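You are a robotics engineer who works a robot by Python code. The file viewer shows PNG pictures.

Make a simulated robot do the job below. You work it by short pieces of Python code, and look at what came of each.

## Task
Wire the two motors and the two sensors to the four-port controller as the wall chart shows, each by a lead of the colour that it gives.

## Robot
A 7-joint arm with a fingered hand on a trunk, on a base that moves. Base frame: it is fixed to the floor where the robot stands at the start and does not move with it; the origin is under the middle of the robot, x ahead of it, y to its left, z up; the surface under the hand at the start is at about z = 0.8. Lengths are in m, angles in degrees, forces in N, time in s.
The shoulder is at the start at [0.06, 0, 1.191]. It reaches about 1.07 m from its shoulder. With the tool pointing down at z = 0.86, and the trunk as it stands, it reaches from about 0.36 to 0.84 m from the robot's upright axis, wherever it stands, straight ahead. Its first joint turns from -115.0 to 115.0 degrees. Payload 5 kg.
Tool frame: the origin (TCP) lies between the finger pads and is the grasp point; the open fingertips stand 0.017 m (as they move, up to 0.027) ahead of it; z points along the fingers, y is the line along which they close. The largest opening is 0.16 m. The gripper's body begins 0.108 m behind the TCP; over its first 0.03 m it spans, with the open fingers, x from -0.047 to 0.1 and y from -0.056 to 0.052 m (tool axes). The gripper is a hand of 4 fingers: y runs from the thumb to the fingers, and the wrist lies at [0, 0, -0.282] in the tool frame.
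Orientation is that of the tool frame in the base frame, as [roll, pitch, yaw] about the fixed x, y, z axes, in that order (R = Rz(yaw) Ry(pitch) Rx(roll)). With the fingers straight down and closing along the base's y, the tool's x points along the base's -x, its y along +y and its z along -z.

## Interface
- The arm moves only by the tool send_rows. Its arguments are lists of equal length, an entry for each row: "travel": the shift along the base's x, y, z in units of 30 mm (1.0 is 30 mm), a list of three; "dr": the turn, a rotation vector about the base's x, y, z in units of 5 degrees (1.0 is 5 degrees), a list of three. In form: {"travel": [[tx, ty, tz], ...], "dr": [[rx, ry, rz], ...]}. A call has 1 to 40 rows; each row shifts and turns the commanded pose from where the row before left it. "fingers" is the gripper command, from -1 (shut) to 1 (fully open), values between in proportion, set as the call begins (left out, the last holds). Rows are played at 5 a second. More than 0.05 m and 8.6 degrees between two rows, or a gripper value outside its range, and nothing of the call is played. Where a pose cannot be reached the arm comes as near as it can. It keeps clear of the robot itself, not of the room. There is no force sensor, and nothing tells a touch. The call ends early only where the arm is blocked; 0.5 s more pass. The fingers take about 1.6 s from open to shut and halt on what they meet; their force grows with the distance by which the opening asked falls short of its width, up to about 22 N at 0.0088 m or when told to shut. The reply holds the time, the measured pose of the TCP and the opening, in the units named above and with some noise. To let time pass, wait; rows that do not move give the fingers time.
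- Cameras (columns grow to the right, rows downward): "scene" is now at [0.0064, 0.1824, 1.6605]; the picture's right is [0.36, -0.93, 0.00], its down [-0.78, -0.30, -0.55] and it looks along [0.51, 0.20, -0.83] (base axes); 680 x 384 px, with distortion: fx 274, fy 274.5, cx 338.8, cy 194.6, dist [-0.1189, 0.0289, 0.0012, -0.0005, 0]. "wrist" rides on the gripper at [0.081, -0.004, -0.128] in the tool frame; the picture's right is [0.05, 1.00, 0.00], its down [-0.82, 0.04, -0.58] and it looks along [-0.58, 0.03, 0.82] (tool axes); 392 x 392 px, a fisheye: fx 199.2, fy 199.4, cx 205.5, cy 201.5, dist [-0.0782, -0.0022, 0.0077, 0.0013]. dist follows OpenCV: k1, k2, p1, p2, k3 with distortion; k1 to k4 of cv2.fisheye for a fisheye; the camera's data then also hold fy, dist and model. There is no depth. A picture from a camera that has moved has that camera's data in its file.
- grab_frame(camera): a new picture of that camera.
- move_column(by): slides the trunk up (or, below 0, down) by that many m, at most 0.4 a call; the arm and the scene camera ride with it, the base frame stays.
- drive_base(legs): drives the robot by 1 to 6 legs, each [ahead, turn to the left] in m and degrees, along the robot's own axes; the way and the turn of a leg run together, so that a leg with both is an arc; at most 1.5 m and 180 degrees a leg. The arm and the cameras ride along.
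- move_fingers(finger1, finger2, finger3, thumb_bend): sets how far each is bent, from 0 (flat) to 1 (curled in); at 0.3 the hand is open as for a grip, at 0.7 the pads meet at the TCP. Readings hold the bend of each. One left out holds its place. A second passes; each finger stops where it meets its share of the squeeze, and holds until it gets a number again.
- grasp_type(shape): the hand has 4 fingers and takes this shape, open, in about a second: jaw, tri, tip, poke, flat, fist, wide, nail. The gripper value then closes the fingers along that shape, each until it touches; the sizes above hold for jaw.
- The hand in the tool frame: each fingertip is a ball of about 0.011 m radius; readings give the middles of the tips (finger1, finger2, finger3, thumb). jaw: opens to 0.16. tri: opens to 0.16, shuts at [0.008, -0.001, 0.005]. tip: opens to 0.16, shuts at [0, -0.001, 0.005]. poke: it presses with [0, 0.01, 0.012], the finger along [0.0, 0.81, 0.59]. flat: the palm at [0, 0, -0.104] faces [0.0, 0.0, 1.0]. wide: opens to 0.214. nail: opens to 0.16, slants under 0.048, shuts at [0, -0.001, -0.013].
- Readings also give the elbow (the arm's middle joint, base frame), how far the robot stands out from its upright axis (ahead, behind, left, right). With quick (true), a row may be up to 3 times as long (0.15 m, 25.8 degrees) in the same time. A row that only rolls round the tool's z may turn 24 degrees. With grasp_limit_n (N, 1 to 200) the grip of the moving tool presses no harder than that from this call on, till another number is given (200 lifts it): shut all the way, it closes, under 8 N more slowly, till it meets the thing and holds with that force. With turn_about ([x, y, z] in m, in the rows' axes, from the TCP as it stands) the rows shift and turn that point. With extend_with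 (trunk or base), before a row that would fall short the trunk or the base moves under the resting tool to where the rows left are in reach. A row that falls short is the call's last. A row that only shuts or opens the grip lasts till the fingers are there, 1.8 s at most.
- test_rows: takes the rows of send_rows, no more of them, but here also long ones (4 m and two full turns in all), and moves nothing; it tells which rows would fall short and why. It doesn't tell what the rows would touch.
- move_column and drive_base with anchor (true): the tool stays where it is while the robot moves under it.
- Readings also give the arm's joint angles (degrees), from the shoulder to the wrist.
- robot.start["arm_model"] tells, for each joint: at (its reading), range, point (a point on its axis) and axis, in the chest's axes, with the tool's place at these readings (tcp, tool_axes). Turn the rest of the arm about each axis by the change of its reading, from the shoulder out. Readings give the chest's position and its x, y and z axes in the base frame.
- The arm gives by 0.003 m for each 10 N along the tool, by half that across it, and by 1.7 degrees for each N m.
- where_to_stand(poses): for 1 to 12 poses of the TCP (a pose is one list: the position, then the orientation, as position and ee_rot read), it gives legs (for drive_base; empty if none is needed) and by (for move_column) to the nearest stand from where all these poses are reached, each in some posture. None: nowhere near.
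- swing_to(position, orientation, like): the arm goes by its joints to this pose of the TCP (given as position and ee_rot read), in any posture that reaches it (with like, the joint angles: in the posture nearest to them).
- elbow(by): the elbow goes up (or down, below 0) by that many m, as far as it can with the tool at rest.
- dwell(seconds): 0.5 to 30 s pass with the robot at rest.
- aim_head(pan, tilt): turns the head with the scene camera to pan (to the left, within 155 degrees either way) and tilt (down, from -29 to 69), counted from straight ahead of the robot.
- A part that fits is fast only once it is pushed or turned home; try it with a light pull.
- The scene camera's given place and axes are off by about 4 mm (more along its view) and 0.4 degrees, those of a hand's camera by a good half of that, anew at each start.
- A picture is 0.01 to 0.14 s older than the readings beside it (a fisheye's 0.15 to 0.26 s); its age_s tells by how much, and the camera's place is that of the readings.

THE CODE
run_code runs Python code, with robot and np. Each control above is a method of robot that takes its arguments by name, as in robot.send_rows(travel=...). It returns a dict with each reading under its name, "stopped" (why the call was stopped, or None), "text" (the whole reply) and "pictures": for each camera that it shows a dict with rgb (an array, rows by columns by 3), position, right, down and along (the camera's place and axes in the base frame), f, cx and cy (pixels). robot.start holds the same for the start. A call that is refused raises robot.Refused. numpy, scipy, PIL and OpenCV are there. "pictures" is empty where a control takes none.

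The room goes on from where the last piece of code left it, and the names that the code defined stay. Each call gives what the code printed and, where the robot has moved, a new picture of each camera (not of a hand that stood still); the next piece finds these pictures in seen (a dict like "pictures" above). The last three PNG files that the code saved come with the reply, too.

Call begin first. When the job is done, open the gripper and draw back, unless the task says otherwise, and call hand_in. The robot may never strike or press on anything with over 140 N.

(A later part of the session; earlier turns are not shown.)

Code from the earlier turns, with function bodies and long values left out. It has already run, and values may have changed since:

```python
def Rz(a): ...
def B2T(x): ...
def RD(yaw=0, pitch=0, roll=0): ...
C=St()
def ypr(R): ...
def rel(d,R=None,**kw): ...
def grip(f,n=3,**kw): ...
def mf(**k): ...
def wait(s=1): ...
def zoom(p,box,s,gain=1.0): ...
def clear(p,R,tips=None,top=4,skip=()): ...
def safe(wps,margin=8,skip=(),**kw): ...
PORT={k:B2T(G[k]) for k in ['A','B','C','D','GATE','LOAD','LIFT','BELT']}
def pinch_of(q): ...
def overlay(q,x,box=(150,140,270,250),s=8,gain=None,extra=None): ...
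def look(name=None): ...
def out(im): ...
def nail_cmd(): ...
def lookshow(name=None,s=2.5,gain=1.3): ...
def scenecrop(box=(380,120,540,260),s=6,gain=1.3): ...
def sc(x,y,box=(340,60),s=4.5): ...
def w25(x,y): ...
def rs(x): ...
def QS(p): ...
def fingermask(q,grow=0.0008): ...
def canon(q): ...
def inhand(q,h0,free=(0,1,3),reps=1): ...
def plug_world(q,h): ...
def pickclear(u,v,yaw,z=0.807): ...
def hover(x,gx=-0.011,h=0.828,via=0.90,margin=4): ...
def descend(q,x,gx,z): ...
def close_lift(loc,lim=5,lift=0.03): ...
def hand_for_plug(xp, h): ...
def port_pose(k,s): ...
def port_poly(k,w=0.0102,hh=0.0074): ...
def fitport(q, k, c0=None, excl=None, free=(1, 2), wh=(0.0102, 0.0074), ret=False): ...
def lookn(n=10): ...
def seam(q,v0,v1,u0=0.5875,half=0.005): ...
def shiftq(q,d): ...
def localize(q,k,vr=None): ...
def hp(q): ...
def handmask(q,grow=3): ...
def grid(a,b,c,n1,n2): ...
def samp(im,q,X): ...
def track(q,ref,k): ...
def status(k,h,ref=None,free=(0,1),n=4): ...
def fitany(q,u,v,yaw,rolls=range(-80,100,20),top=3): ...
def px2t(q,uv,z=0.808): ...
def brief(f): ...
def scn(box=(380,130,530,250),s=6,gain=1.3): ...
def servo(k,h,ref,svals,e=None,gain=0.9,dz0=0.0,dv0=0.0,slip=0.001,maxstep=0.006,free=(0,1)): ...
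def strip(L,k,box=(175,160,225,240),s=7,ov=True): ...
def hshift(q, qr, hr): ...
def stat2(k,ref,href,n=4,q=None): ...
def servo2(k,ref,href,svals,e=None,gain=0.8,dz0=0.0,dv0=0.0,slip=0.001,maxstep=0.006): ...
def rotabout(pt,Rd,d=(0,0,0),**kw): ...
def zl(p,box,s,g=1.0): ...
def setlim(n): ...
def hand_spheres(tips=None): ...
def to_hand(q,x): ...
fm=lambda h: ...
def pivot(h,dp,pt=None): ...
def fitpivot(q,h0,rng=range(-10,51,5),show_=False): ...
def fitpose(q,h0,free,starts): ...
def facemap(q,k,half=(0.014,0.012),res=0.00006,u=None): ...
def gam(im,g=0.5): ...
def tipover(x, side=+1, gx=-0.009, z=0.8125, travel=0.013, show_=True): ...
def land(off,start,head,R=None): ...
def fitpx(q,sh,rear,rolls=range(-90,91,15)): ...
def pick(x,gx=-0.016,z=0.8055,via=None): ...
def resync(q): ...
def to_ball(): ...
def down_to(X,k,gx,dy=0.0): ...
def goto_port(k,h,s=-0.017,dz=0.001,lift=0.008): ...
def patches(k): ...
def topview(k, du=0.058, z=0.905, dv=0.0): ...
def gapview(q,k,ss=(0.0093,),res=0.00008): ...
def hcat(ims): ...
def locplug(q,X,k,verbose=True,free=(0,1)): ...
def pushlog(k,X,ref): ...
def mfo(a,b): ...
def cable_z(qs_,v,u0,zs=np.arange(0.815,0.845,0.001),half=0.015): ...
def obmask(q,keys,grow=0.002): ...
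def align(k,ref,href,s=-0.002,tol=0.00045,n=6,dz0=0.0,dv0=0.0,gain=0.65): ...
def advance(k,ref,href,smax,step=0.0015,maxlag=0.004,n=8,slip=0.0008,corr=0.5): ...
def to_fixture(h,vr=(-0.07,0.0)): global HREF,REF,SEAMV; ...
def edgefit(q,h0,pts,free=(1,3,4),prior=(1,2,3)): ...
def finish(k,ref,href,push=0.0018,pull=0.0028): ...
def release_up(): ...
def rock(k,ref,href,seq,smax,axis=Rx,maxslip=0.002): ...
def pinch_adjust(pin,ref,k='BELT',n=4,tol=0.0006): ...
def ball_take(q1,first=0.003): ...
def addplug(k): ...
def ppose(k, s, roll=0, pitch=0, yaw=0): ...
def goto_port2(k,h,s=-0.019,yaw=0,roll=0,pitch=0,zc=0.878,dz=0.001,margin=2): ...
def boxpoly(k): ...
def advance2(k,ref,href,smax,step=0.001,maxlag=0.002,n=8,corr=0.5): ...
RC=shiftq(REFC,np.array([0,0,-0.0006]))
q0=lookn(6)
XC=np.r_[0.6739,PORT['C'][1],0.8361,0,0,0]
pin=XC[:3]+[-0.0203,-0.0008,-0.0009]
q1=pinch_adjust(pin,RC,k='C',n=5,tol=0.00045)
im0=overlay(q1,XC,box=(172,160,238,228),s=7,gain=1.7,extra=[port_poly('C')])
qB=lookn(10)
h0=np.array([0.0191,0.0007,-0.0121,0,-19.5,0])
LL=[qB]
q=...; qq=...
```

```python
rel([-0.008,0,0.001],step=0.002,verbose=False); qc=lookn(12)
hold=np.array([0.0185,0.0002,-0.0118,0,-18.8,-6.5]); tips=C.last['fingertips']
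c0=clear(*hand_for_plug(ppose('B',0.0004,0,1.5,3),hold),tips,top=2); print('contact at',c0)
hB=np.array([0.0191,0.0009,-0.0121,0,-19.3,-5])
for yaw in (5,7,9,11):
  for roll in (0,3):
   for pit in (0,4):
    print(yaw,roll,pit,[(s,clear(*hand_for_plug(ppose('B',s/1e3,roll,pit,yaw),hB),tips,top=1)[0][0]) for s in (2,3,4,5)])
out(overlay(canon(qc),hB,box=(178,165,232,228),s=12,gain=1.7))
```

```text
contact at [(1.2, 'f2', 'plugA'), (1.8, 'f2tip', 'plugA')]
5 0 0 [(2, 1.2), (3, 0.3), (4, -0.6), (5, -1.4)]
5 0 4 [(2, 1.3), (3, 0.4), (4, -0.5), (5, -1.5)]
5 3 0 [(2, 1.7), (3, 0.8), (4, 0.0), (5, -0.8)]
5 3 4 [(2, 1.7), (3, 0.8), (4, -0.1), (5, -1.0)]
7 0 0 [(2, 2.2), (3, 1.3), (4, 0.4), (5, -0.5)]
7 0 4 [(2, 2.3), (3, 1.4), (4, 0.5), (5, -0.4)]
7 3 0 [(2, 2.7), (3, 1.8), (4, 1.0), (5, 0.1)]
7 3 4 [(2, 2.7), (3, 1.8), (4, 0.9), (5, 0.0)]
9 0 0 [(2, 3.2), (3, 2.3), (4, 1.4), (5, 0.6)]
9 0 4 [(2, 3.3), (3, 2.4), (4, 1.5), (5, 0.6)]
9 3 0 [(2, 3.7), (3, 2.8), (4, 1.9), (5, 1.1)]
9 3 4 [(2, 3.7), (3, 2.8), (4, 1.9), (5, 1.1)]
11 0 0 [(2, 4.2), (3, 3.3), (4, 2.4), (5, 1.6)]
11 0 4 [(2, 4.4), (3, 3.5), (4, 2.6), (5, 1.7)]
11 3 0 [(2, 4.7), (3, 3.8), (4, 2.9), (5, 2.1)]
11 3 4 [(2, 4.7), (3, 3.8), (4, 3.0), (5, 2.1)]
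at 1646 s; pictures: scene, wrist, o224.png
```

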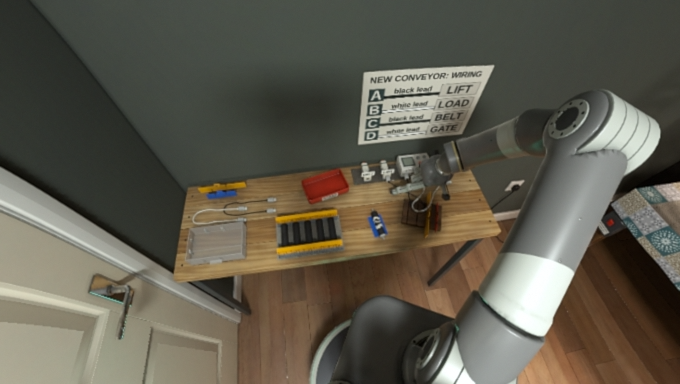

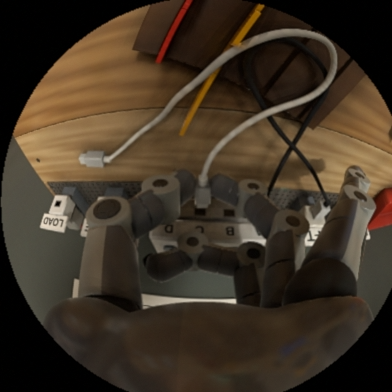

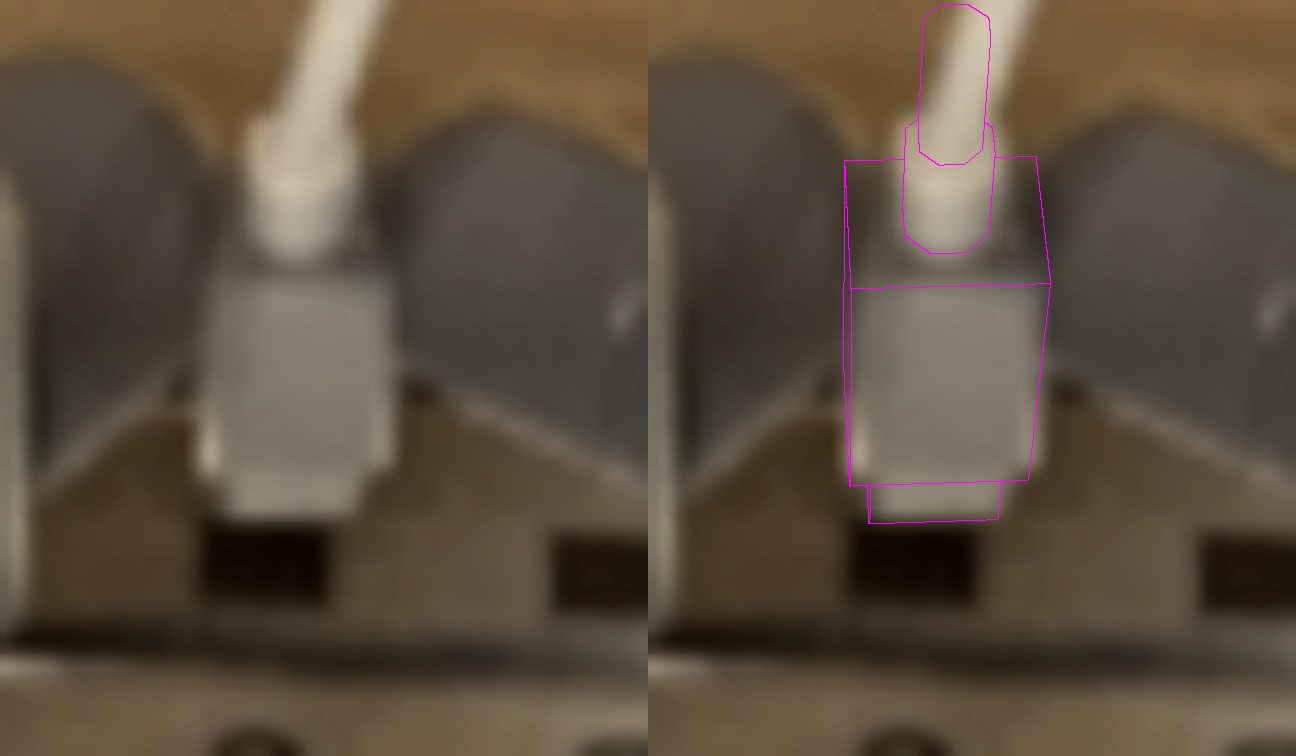

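```python
hB=np.array([0.0188,0.0011,-0.0123,0.7,-19.3,-4]); YW=9
qq,d,tr,ns=track(qc,q1,'C'); resync(qq)
tp,Rp=hand_for_plug(ppose('B',-0.014,1,1.0,YW),hB); tp[2]+=0.0005
safe([(B2T(C.p)+[-0.003,0,0],None,0.003),(tp,Rp,0.004)],margin=1,dstep=2)
q=lookn(14); SEAMV=[(-0.25,-0.215)]; REF=localize(q,'B',vr=(-0.25,-0.22)); h2,rms=hshift(q,qc,hB); print(fm(h2),rms); HREF=(q,hB)
out(overlay(REF,plug_world(REF,hB),box=(178,165,232,228),s=12,gain=1.7,extra=[port_poly('B')])); print(ypr(q['hand'][1]),C.last['fingertips']); out(zoom(q,(0,0,392,392),2,1.4))
```

```text
clear [(18.0, 'f2tip', 'plugA'), (18.2, 'f2', 'plugA')]
t 1647.3 uvz [ 0.6351 -0.2327  0.8428] ypr [ 8.1 20.2  5.2] cmd [ 0.634  -0.2308  0.8411] w 0.1316 J [24.4, 54.8, 36.8, 102.3, -43.1, 23.5, -103.4] stop None
localize d [-0.74  0.32  0.19] seam sd 0.04
[ 18.2   1.6 -12.3   0.7 -19.3  -4. ] 8.076888199597594
[ 8.0592 20.2811  5.242 ] [[0.0297, 0.1263, -0.0159], [0.0006, 0.0154, 0.0039], [-0.0299, -0.0249, -0.0532], [0.0001, -0.0159, 0.0043]]
at 1648 s; pictures: scene, wrist, o225.png, o226.png
```

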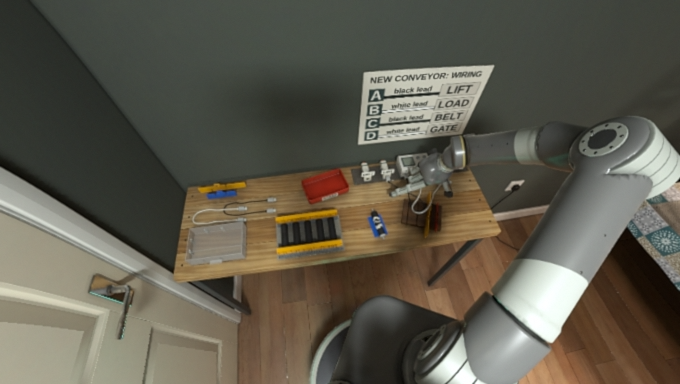

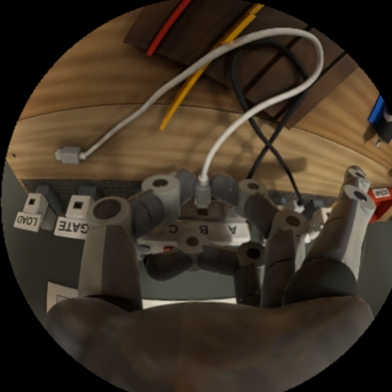

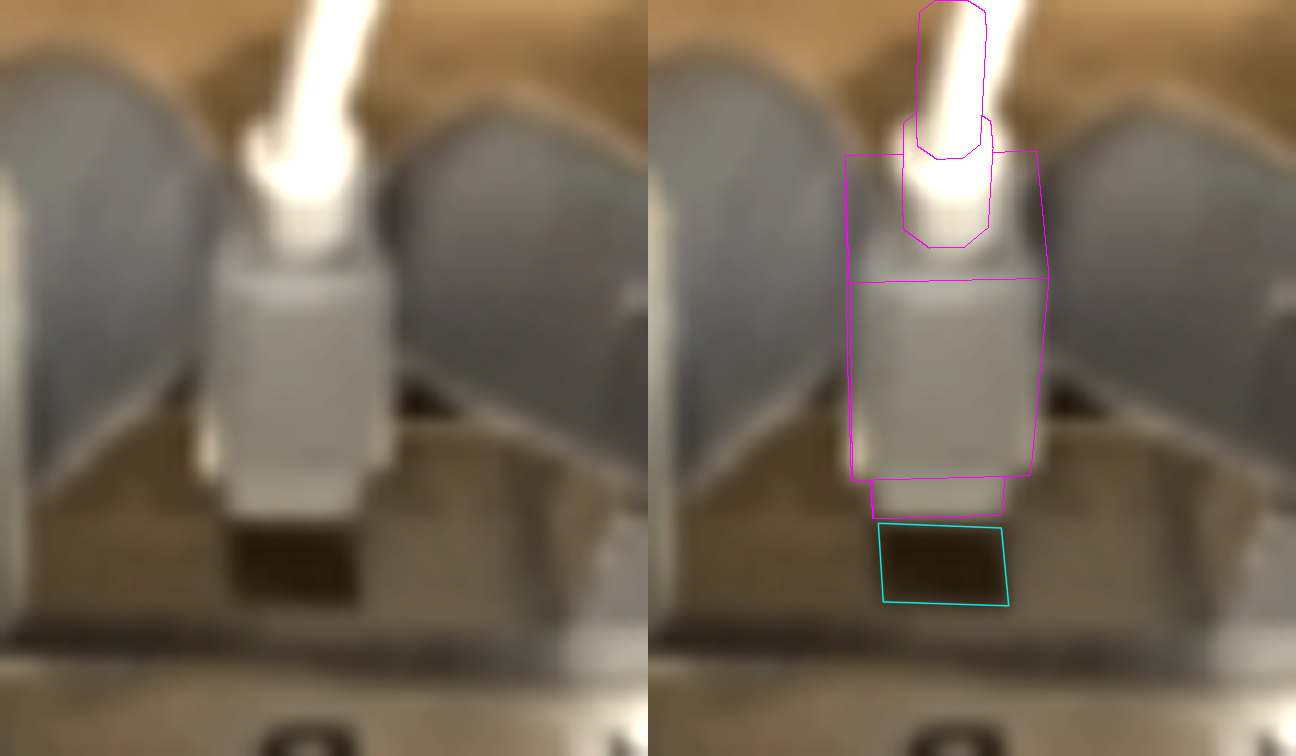

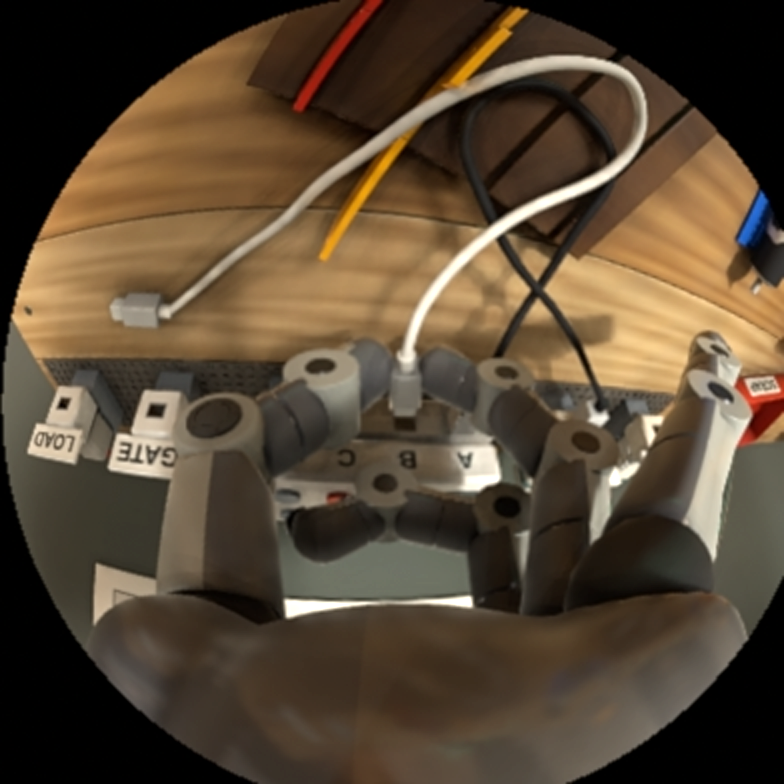

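```python
hB=np.array([0.0188,0.0013,-0.0122,0.7,-19.3,-4]); HREF=(q,hB)
def advance3(k,ref,href,smax,yaw=0,step=0.001,maxlag=0.002,n=8,corr=0.5,dz0=0.0,lag0=None,thr=0.00045):
    L=[]; q,h0,e=stat2(k,ref,href); t0=np.array(C.last['fingertips']); ty=np.tan(np.radians(yaw))
    if lag0 is None: lag0=(q['hand'][0]-B2T(C.p))[0]
    for i in range(n):
        ee=e[1:]-[max(e[0],-0.003)*ty*0.6,dz0]
        d=np.r_[step,-ee*corr*(np.abs(ee)>thr)]; d[1]+=step*ty*0.6
        rel(d,step=0.002,verbose=False); q,h2,e=stat2(k,ref,href); L.append((q,h2,e)); t=np.array(C.last['fingertips'])
        if abs(t[3,1]-t0[3,1])>0.0022: print('buckle',t[1::2]); break
        if h0[0]-h2[0]>0.0012: print('slip'); break
        if e[0]>=smax: print('reached'); break
        if lag0-(q['hand'][0]-B2T(C.p))[0]>maxlag: print('lag'); break
    return L
L=align('B',REF,HREF,s=-0.0028,n=7,dz0=-0.0003,dv0=-0.0003)
L+=advance3('B',REF,HREF,0.0048,yaw=9,maxlag=0.003,n=12,dz0=-0.0002); out(strip(L[-7:],'B',box=(178,165,232,225),s=5))
```

```text
s -14.0 dv -3.1 dz 2.1 | h [18.8  1.3] 1.2 | lag [-0.2 -1.1  1.7] | trk [-0.6  0.4  0.2] 1.2 w 0.1316
s -7.8 dv -1.1 dz -1.1 | h [18.8  1.3] 1.8 | lag [ 0.1 -1.1  0. ] | trk [-0.2 -1.   0.4] 3.7 w 0.1316
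s -3.1 dv -1.0 dz -0.7 | h [18.8  1.4] 2.2 | lag [-0.1 -1.4 -0.1] | trk [-0.5 -0.3  0.5] 5.6 w 0.1316
s -3.1 dv -1.1 dz -0.7 | h [18.8  1.4] 2.3 | lag [-0.1 -2.  -0.4] | trk [-0.5 -0.3  0.5] 5.7 w 0.1316
s -2.8 dv -0.1 dz -0.9 | h [18.8  1.3] 1.9 | lag [ 0.1 -1.5 -0.8] | trk [0.4 0.6 1.6] 5.7 w 0.1316
s -2.6 dv -0.1 dz 0.5 | h [18.8  1.4] 2.0 | lag [ 0.3 -1.6  0.2] | trk [-0.4  0.4  0.7] 5.9 w 0.1316
s -2.6 dv -0.2 dz -0.8 | h [18.7  1.3] 1.8 | lag [ 0.4 -1.5 -0.5] | trk [-0.3 -0.6  0.7] 5.8 w 0.1316
s -2.3 dv 0.8 dz 0.2 | h [18.8  1.3] 2.1 | lag [ 0.6 -0.6  0.1] | trk [ 0.1 -0.   0.5] 6.0 w 0.1316
s -2.4 dv 0.8 dz 0.1 | h [18.8  1.3] 2.4 | lag [ 0.6 -0.6  0. ] | trk [ 0.1 -0.   0.4] 6.1 w 0.1316
s -1.7 dv 0.6 dz 0.1 | h [18.8  1.3] 2.2 | lag [ 0.2 -0.3 -0. ] | trk [-0.4 -0.4  0.6] 5.9 w 0.1315
s -0.8 dv -0.6 dz -0.0 | h [18.7  1.3] 2.5 | lag [ 0.2 -1.3 -0.1] | trk [-0.6  0.2  0.7] 6.0 w 0.1315
s 0.4 dv -0.7 dz 0.8 | h [18.7  1.3] 3.0 | lag [ 0.4 -1.8  0.7] | trk [-0.3 -0.9  0.8] 6.1 w 0.1315
s 1.6 dv 0.0 dz -0.5 | h [18.6  1.3] 3.2 | lag [ 0.6 -1.4  0. ] | trk [-0.6 -0.4  1.3] 6.2 w 0.1315
s 1.5 dv 0.0 dz -0.5 | h [18.7  1.3] 3.5 | lag [-0.4 -1.5  0. ] | trk [-0.6 -0.4  1.3] 6.3 w 0.1315
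s 2.6 dv 0.2 dz -0.6 | h [18.5  1.3] 4.5 | lag [-0.1 -1.5 -0.1] | trk [-0.5 -0.2  0.9] 6.5 w 0.1315
s 2.6 dv 0.2 dz -0.6 | h [18.4  1.3] 4.5 | lag [-1.1 -1.6 -0. ] | trk [-0.5 -0.2  0.9] 6.5 w 0.1315
s -0.5 dv 2.8 dz -1.3 | h [14.3  2.7] 17.3 | lag [-1.2 -0.   0.6] | trk [-0.4  0.   0.5] 6.0 w 0.1351
buckle [[ 0.0004  0.0115  0.0032]
 [ 0.0009 -0.0188  0.0051]]
at 1664 s; pictures: scene, wrist, o227.png
```

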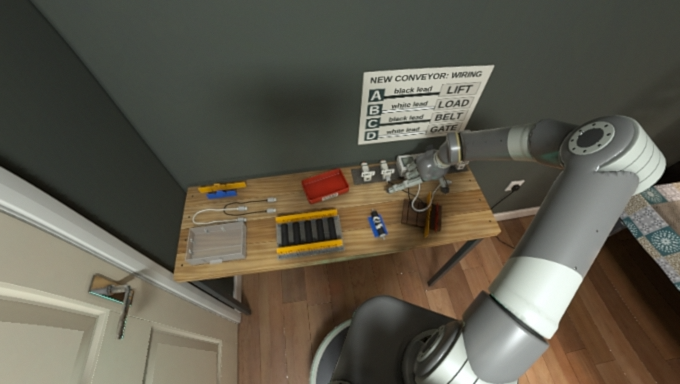

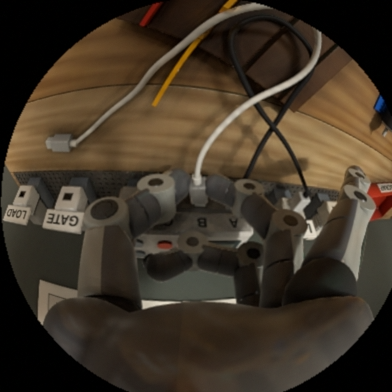

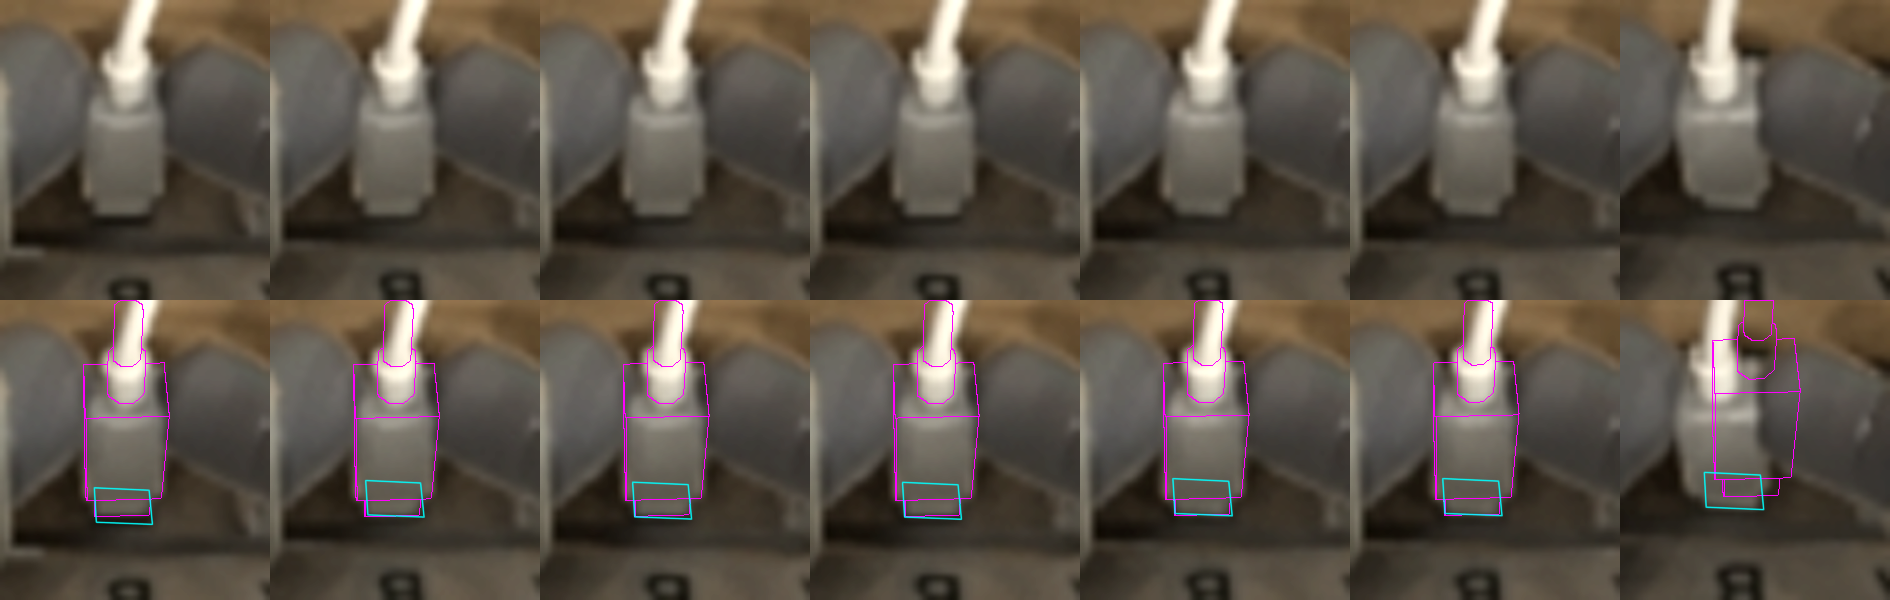

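```python
rel([-0.0022,0,0],step=0.001,verbose=False); wait(1); L=[stat2('B',REF,HREF)]
mf(finger2=0.695,thumb_bend=0.686); wait(1); L.append(stat2('B',REF,HREF))
out(strip(L,'B',box=(178,165,232,225),s=9))
```

```text
w 0.132 bend [0.0, 0.69, 1.0, 0.69] tips [[0.0297, 0.1263, -0.0159], [0.0001, 0.0147, 0.0045], [-0.0299, -0.0249, -0.0532], [0.0002, -0.0156, 0.0046]]
s 3.1 dv -0.8 dz -0.1 | h [18.1  0.3] 7.5 | lag [ 0.8 -1.7  0.6] | trk [-0.9  0.   1.7] 6.3 w 0.132
{'finger2': 0.695, 'thumb_bend': 0.686} w 0.1339 bend [0.0, 0.67, 1.0, 0.68] tips [[0.0297, 0.1263, -0.0159], [-0.0002, 0.016, 0.0079], [-0.0299, -0.0249, -0.0532], [0.0001, -0.018, 0.0054]] 
w 0.1338 bend [0.0, 0.68, 1.0, 0.66] tips [[0.0297, 0.1263, -0.0159], [-0.0001, 0.0136, 0.0074], [-0.0299, -0.0249, -0.0532], [-0.0002, -0.0176, 0.0024]]
s 1.1 dv -1.7 dz -0.5 | h [16.6 -1.4] 10.9 | lag [-0.1 -0.7  0.9] | trk [-1.6  0.3  1.3] 6.0 w 0.1338
at 1669 s; pictures: scene, wrist, o228.png
```

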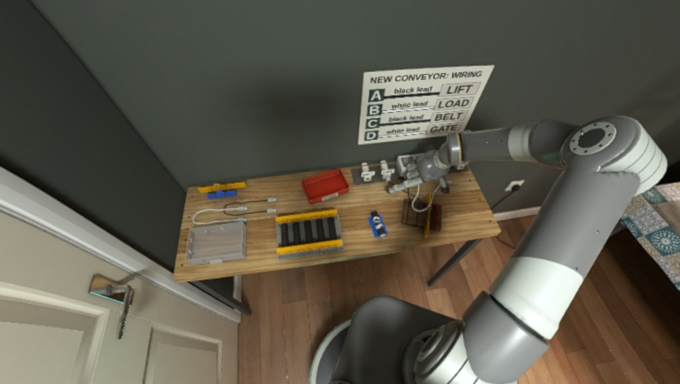

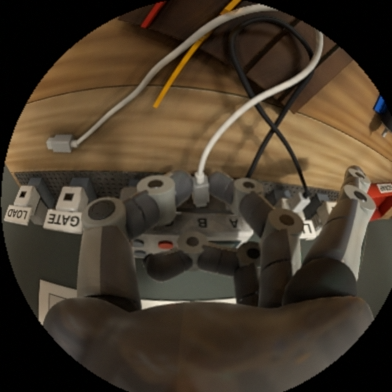

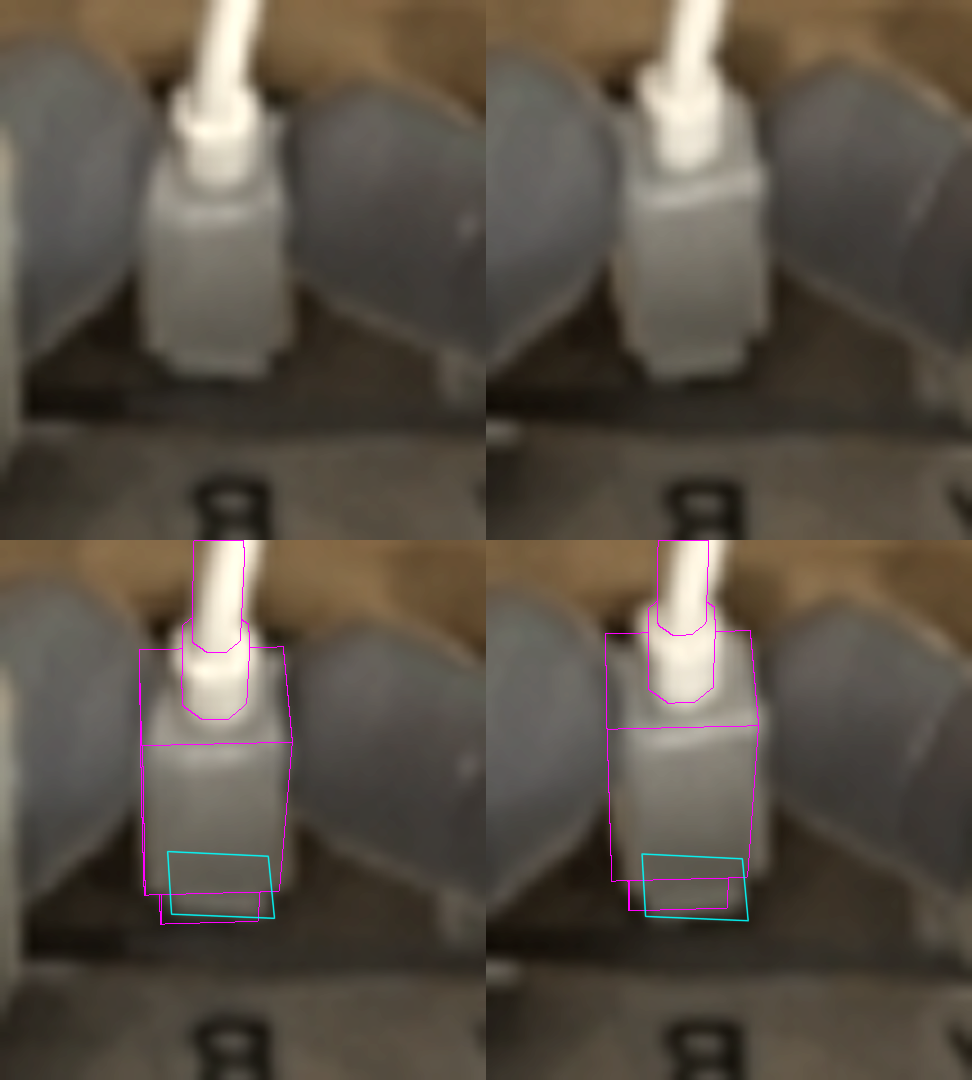

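```python
mf(finger2=0.76,thumb_bend=0.686); wait(1); L=[stat2('B',REF,HREF)]
out(strip(L,'B',box=(178,165,232,225),s=9))
```

```text
{'finger2': 0.76, 'thumb_bend': 0.686} w 0.1322 bend [0.0, 0.68, 1.0, 0.69] tips [[0.0297, 0.1263, -0.0159], [0.0, 0.0149, 0.0074], [-0.0299, -0.0249, -0.0532], [0.0005, -0.0155, 0.0056]] 
w 0.1322 bend [0.0, 0.68, 1.0, 0.69] tips [[0.0297, 0.1263, -0.0159], [0.0, 0.0149, 0.0074], [-0.0299, -0.0249, -0.0532], [0.0005, -0.0155, 0.0056]]
s 0.2 dv -1.1 dz -0.7 | h [15.8  0.1] 8.8 | lag [ 0.  -1.5  0.8] | trk [-1.7  0.5  1.2] 6.4 w 0.1322
at 1672 s; pictures: scene, wrist, o229.png
```

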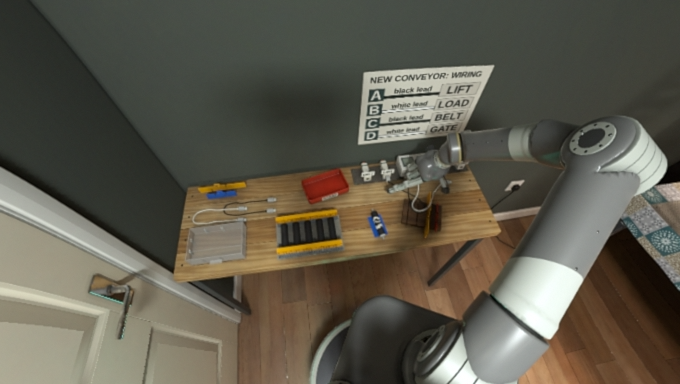

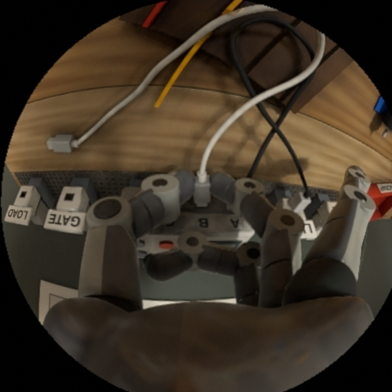

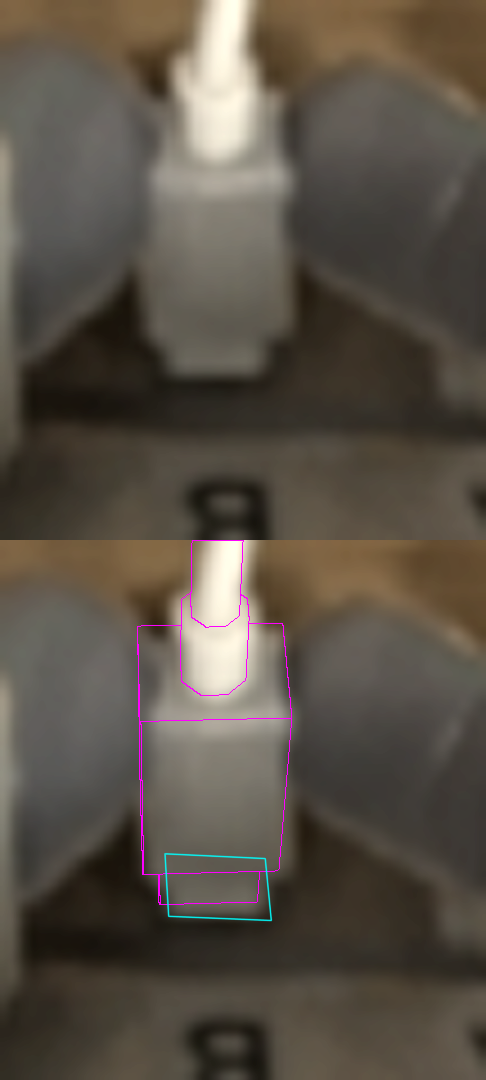

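```python
rel([-0.004,-0.0005,0],step=0.001,verbose=False); rel([-0.006,-0.001,0.001],step=0.002,verbose=False)
q=lookn(14); qq,d,tr,ns=track(q,REF,'B'); print(C.last['fingertips'])
hB=np.array([0.0190,0.0007,-0.0130,1.5,-14.5,-5])
out(overlay(qq,plug_world(qq,hB),box=(178,165,232,228),s=12,gain=1.7,extra=[port_poly('B')]))
```

```text
[[0.0297, 0.1263, -0.0159], [0.0, 0.0149, 0.0074], [-0.0299, -0.0249, -0.0532], [0.0002, -0.0158, 0.0044]]
at 1675 s; pictures: scene, wrist, o230.png
```

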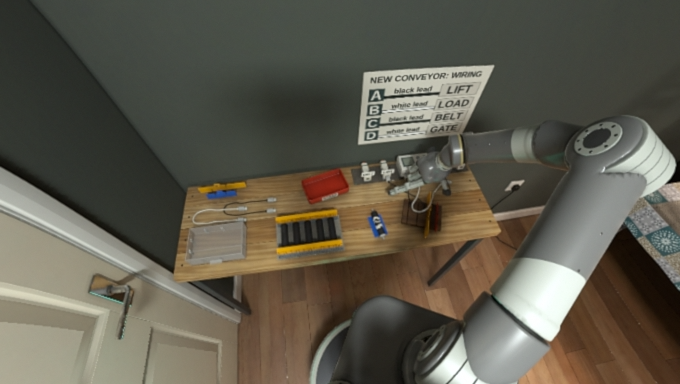

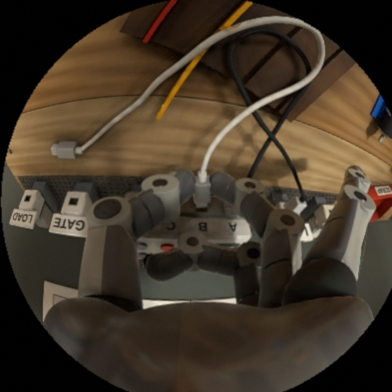

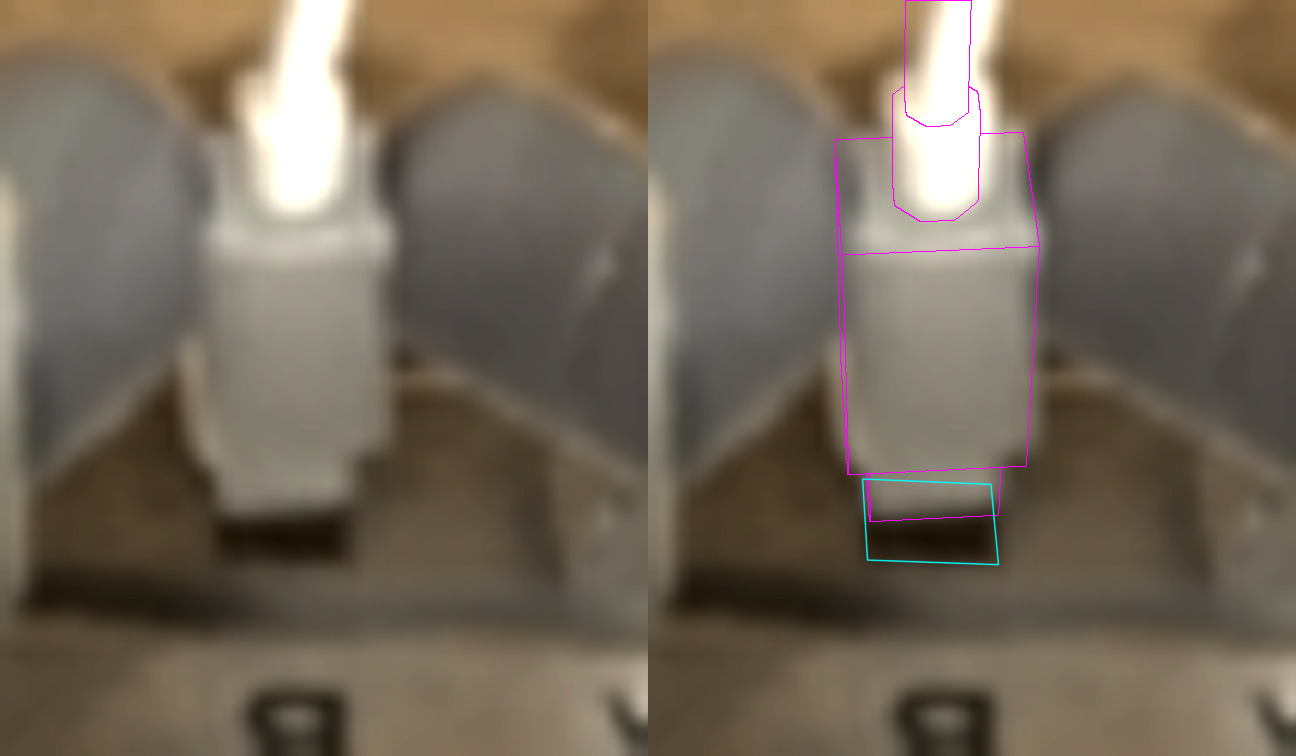

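```python
hB=np.array([0.0187,0.0008,-0.0134,1.0,-14.5,-9]); tips=C.last['fingertips']
for yaw in (4,6,8):
  for roll in (0,2):
   for pit in (0,4):
    print(yaw,roll,pit,[(s,clear(*hand_for_plug(ppose('B',s/1e3,roll,pit,yaw),hB),tips,top=1)[0][:2]) for s in (3,4,5)])
```

```text
4 0 0 [(3, (-1.3, 'f2')), (4, (-2.0, 'f2')), (5, (-2.7, 'f2'))]
4 0 4 [(3, (-1.7, 'f2')), (4, (-2.4, 'f2')), (5, (-3.2, 'f2'))]
4 2 0 [(3, (-0.8, 'f2')), (4, (-1.5, 'f2')), (5, (-2.1, 'f2'))]
4 2 4 [(3, (-1.2, 'f2')), (4, (-2.0, 'f2')), (5, (-2.7, 'f2'))]
6 0 0 [(3, (-0.4, 'f2')), (4, (-1.1, 'f2')), (5, (-1.8, 'f2'))]
6 0 4 [(3, (-0.7, 'f2')), (4, (-1.4, 'f2')), (5, (-2.2, 'f2'))]
6 2 0 [(3, (0.1, 'f2')), (4, (-0.6, 'f2')), (5, (-1.2, 'f2'))]
6 2 4 [(3, (-0.2, 'f2')), (4, (-1.0, 'f2')), (5, (-1.7, 'f2'))]
8 0 0 [(3, (0.5, 'f2')), (4, (-0.2, 'f2')), (5, (-0.9, 'f2'))]
8 0 4 [(3, (0.4, 'f2')), (4, (-0.4, 'f2')), (5, (-1.2, 'f2'))]
8 2 0 [(3, (1.0, 'f2')), (4, (0.3, 'f2')), (5, (-0.4, 'f2'))]
8 2 4 [(3, (0.8, 'f2')), (4, (0.0, 'f2')), (5, (-0.7, 'f2'))]
at 1675 s; pictures: none, as the robot has not moved
```

```python
T0=[[0.0297,0.1263,-0.0159],[0.0,0.0152,0.0039],[-0.0299,-0.0249,-0.0532],[0.0,-0.016,0.0045]]
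for pit in (22,30,36):
  for a in (0.5,1.5):
    o=[]
    for yaw in (0,3,5):
        R=RD(yaw,pit,4); pin=PORT['B']+Rz(yaw)@[0.0044-0.0093-0.022-a/1e3,0,0.0008]
        o.append(clear(pin-R@[0,-0.0005,0.004],R,T0,top=1)[0][:2])
    print(pit,a,o)
resync(qq)
tp,Rp=hand_for_plug(ppose('C',-0.013,0,2.0,0),hB); tp[2]+=0.0005
safe([(B2T(C.p)+[-0.005,-0.002,0],None,0.003),(tp,Rp,0.004)],margin=1,dstep=2)
q=lookn(14); REF=localize(q,'C',vr=(-0.25,-0.22)); HREF=(q,hB)
out(overlay(REF,plug_world(REF,hB),box=(178,165,232,228),s=10,gain=1.5,extra=[port_poly('C')])); print(ypr(q['hand'][1]),C.last['fingertips'])
```

```text
22 0.5 [(-2.1, 'f2'), (-0.9, 'f2'), (-0.0, 'f2')]
22 1.5 [(-1.1, 'f2'), (0.1, 'f2'), (1.0, 'f2')]
30 0.5 [(-1.7, 'f2tip'), (-0.3, 'f2'), (0.6, 'f2')]
30 1.5 [(-1.0, 'f2tip'), (0.6, 'f2tip'), (1.6, 'f2')]
36 0.5 [(-1.7, 'f2tip'), (-0.1, 'f2tip'), (1.0, 'f2tip')]
36 1.5 [(-1.0, 'f2tip'), (0.6, 'f2tip'), (1.7, 'f2tip')]
clear [(11.2, 'f2', 'plugA'), (11.9, 'f2tip', 'plugA')]
t 1676.9 uvz [ 0.6359 -0.2533  0.844 ] ypr [-0.9 16.5  9. ] cmd [ 0.6343 -0.2523  0.8432] w 0.1319 J [25.2, 56.6, 37.1, 97.4, -40.1, 30.2, -102.0] stop None
localize d [-1.2   0.14  0.53] seam sd 0.11
[-0.8352 16.6005  8.9539] [[0.0297, 0.1263, -0.0159], [0.0, 0.0149, 0.0074], [-0.0299, -0.0249, -0.0532], [0.0002, -0.0158, 0.0044]]
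at 1677 s; pictures: scene, wrist, o231.png
```

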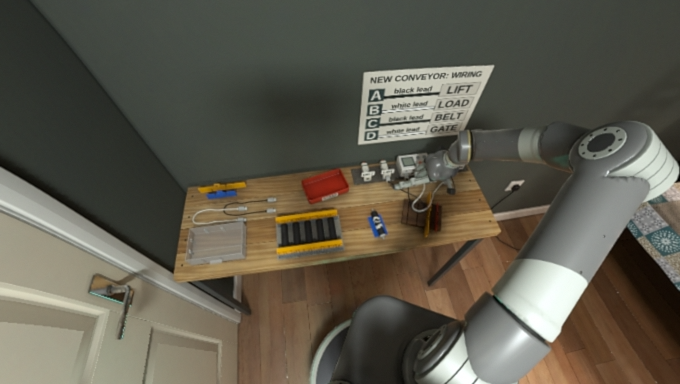

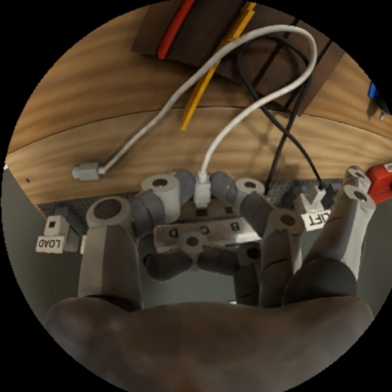

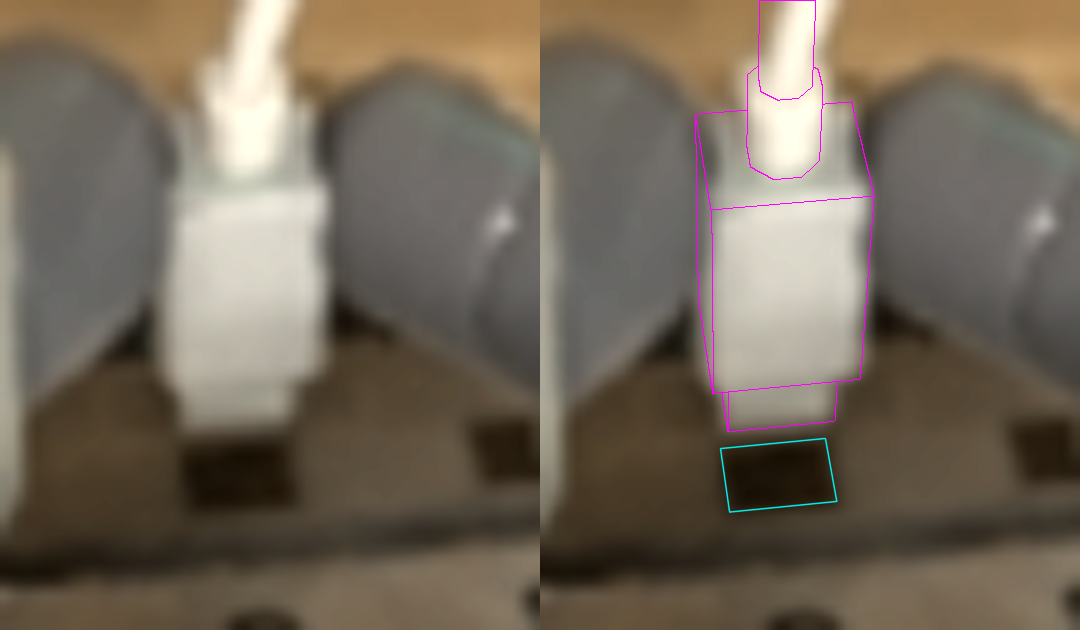

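```python
L=align('C',REF,HREF,s=-0.0028,n=6,dz0=-0.0002)
L+=advance3('C',REF,HREF,0.0044,yaw=0,maxlag=0.0022,n=12,dz0=-0.0001)
if L[-1][2][0]<0.0044 and L[-1][2][0]>0.002: L+=rock('C',REF,HREF,[(-2.5,0.0),(2.5,0.0004),(-2.5,0.0004),(2.5,0.0003)],0.0045)
out(strip(L[-7:],'C',box=(178,165,232,225),s=5))
```

```text
s -12.0 dv -0.5 dz 0.6 | h [18.7  0.8] 0.7 | lag [ 1.  -0.6  0.5] | trk [-1.3  0.   0.5] 1.0 w 0.1319
s -6.1 dv -1.0 dz -0.3 | h [18.7  0.8] 1.2 | lag [ 0.9 -1.4  0. ] | trk [-0.4  0.1  1.2] 4.8 w 0.1319
s -4.1 dv 0.1 dz -0.3 | h [18.7  0.8] 1.0 | lag [-0.4 -0.9  0.1] | trk [-0.5 -0.2  1.3] 6.6 w 0.1319
s -3.0 dv 0.1 dz 0.6 | h [18.7  0.8] 1.0 | lag [-0.6 -1.   1.1] | trk [-0.2 -0.2  1.5] 7.7 w 0.1319
s -2.9 dv 0.1 dz -0.7 | h [18.6  0.8] 1.4 | lag [-0.4 -1.   0.2] | trk [-0.3 -0.7  1.1] 7.2 w 0.1319
s -2.6 dv 1.0 dz -0.9 | h [18.6  0.8] 1.4 | lag [-0.2 -0.  -0.2] | trk [-0.2 -0.1  0.9] 6.8 w 0.1319
s -2.6 dv 0.1 dz 0.6 | h [18.7  0.8] 1.2 | lag [-0.2 -0.3  0.8] | trk [-0.7 -0.1  1.7] 7.7 w 0.1319
s -2.7 dv 0.1 dz 0.5 | h [18.6  0.8] 1.3 | lag [-0.2 -0.3  0.7] | trk [-0.7 -0.   1.8] 7.7 w 0.1319
s -1.5 dv -0.1 dz 1.4 | h [18.6  0.8] 1.4 | lag [-0.1 -0.4  1.9] | trk [-0.1  0.   1.4] 8.6 w 0.1319
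s -0.6 dv 0.4 dz 0.1 | h [18.7  0.8] 1.5 | lag [-0.2 -0.   1.4] | trk [-0.4  0.4  1.6] 8.2 w 0.1319
s 0.2 dv 0.7 dz 0.0 | h [18.6  0.8] 1.6 | lag [-0.3  0.3  1.3] | trk [-0.7 -0.3  1.6] 8.4 w 0.1319
s 1.3 dv 0.7 dz -0.1 | h [18.6  0.8] 1.9 | lag [-0.2  0.6  1.1] | trk [-0.8  0.1  1. ] 9.1 w 0.1319
s 2.0 dv -0.1 dz 0.9 | h [18.7  0.9] 2.2 | lag [-0.5  0.1  2.1] | trk [-1.3 -0.2  1.8] 9.5 w 0.1318
s 2.8 dv -0.1 dz -0.4 | h [18.5  0.9] 2.4 | lag [-0.6  0.   1.3] | trk [-0.5 -0.9  1.1] 9.6 w 0.1319
s 3.5 dv -0.2 dz -0.3 | h [18.4  0.9] 2.5 | lag [-0.8 -0.1  1.4] | trk [-1.8 -0.1  1.9] 9.8 w 0.1319
s 4.0 dv -0.4 dz -0.2 | h [18.3  0.9] 3.0 | lag [-1.2 -0.2  1.6] | trk [-0.5 -0.7  2.3] 9.8 w 0.1319
s 4.1 dv -0.4 dz -0.3 | h [18.2  0.9] 3.4 | lag [-2.1 -0.3  1.6] | trk [-0.6 -0.7  2.3] 9.7 w 0.1319
s 5.4 dv -1.0 dz -0.4 | h [18.1  1. ] 4.7 | lag [-1.5 -1.1  1.6] | trk [-1.1 -0.2  1.2] 9.7 w 0.1318
reached
at 1695 s; pictures: scene, wrist, o232.png
```

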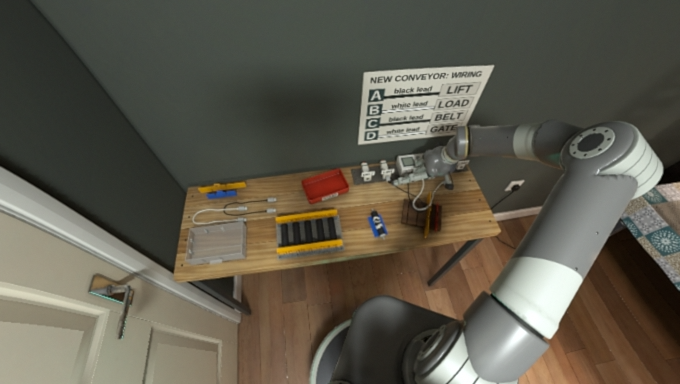

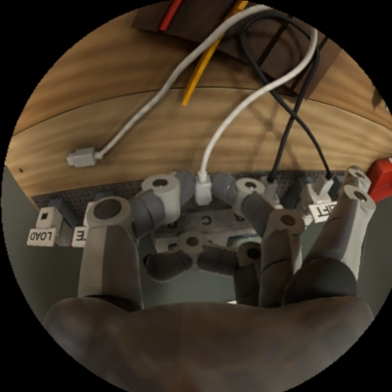

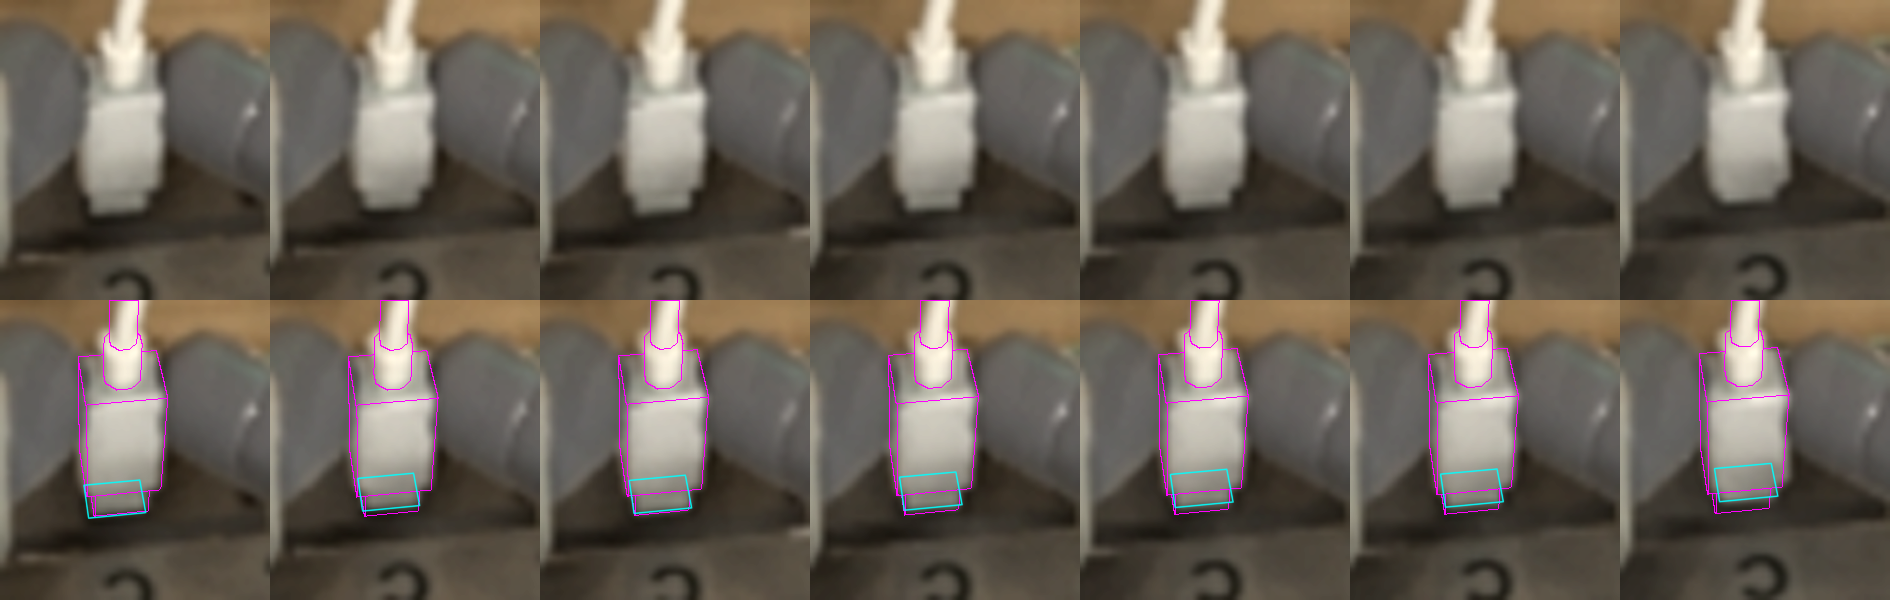

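```python
rel([-0.001,0,0],verbose=False); REFC2=REF
mfo(0.64,0.64); resync(look()); rel([-0.004,0,0.012],step=0.004,verbose=False); rel([-0.018,0,0.05],RD(0,10,0),step=0.008,verbose=False,dstep=3)
safe([([0.62,-0.25,0.93],RD(0,0,0),0.01)])
C.last=robot.grasp_type(shape='nail'); grip(-0.79,8,grasp_limit_n=200); wait(2)
for f,l in ((-0.955,200),(-0.97,200),(-1,200)):
    grip(f,5,grasp_limit_n=l); wait(2.5)
mf(finger1=0.0,finger3=0.0); wait(2); mf(finger1=0.0,finger3=0.0); wait(2)
```

```text
{'finger2': 0.64, 'thumb_bend': 0.64} w 0.1406 bend [0.0, 0.64, 1.0, 0.64] tips [[0.0297, 0.1263, -0.0159], [0.0006, 0.0219, 0.0062], [-0.0299, -0.0249, -0.0532], [-0.0003, -0.0245, 0.0042]] 
clear [(49.6, 'thtip', 'ctrl'), (50.9, 'f2tip', 'ctrl')]
t 1701.5 uvz [ 0.6193 -0.2502  0.9295] ypr [-0.   0.1 -0.1] cmd [ 0.62 -0.25  0.93] w 0.1406 J [13.1, 47.1, 31.6, 90.0, -45.6, 60.0, -107.0] stop None
f -0.79 w 0.0168 bend [0.03, 0.71, 0.02, 0.57] tips [[0.0299, 0.1223, -0.0117], [0.0003, 0.0189, -0.0118], [-0.0295, 0.1236, -0.0153], [0.0007, -0.0208, -0.0141]] 
w 0.0168 bend [0.03, 0.71, 0.02, 0.57] tips [[0.0299, 0.1223, -0.0117], [0.0003, 0.0189, -0.0118], [-0.0295, 0.1236, -0.0153], [0.0007, -0.0208, -0.0141]]
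f -0.955 w 0.0034 bend [0.02, 0.74, 0.02, 0.86] tips [[0.0305, 0.1255, -0.0155], [0.0003, 0.0115, -0.0123], [-0.0295, 0.1236, -0.0153], [0.0002, -0.015, -0.0138]] 
w 0.0034 bend [0.02, 0.74, 0.02, 0.85] tips [[0.0305, 0.1255, -0.0155], [0.0003, 0.0115, -0.0123], [-0.0293, 0.1249, -0.0152], [0.0002, -0.015, -0.0138]]
f -0.97 w 0.0 bend [0.18, 0.76, 0.18, 0.86] tips [[0.0298, 0.1059, 0.0003], [0.0008, 0.0072, -0.0128], [-0.029, 0.1051, -0.0007], [-0.0007, -0.0093, -0.015]] 
w 0.0 bend [0.27, 0.76, 0.27, 0.86] tips [[0.03, 0.0949, 0.0035], [0.0008, 0.0072, -0.0128], [-0.0292, 0.0933, 0.005], [-0.0007, -0.0093, -0.015]]
f -1 w 0.0 bend [0.27, 0.76, 0.27, 0.86] tips [[0.0298, 0.0932, 0.0052], [0.0006, 0.0071, -0.0116], [-0.03, 0.0942, 0.0043], [-0.0007, -0.0093, -0.015]] 
w 0.0 bend [0.27, 0.76, 0.27, 0.86] tips [[0.0298, 0.0932, 0.0052], [0.0006, 0.0071, -0.0116], [-0.03, 0.0942, 0.0043], [-0.0007, -0.0093, -0.015]]
{'finger1': 0.0, 'finger3': 0.0} w 0.1228 bend [0.02, 0.76, 0.0, 0.86] tips [[0.03, 0.1251, -0.0151], [0.0006, 0.0071, -0.0116], [-0.0303, 0.1257, -0.0158], [-0.0007, -0.0093, -0.015]] 
w 0.1239 bend [0.0, 0.76, 0.0, 0.86] tips [[0.0298, 0.1261, -0.0162], [0.0006, 0.0071, -0.0116], [-0.0303, 0.1257, -0.0158], [-0.0007, -0.0093, -0.015]]
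{'finger1': 0.0, 'finger3': 0.0} w 0.1239 bend [0.0, 0.76, 0.0, 0.86] tips [[0.0298, 0.1261, -0.0162], [0.0006, 0.0071, -0.0116], [-0.0303, 0.1257, -0.0158], [-0.0007, -0.0093, -0.015]] 
w 0.1239 bend [0.0, 0.76, 0.0, 0.86] tips [[0.0298, 0.1261, -0.0162], [0.0006, 0.0071, -0.0116], [-0.0303, 0.1257, -0.0158], [-0.0007, -0.0093, -0.015]]
at 1732 s; pictures: scene, wrist
```

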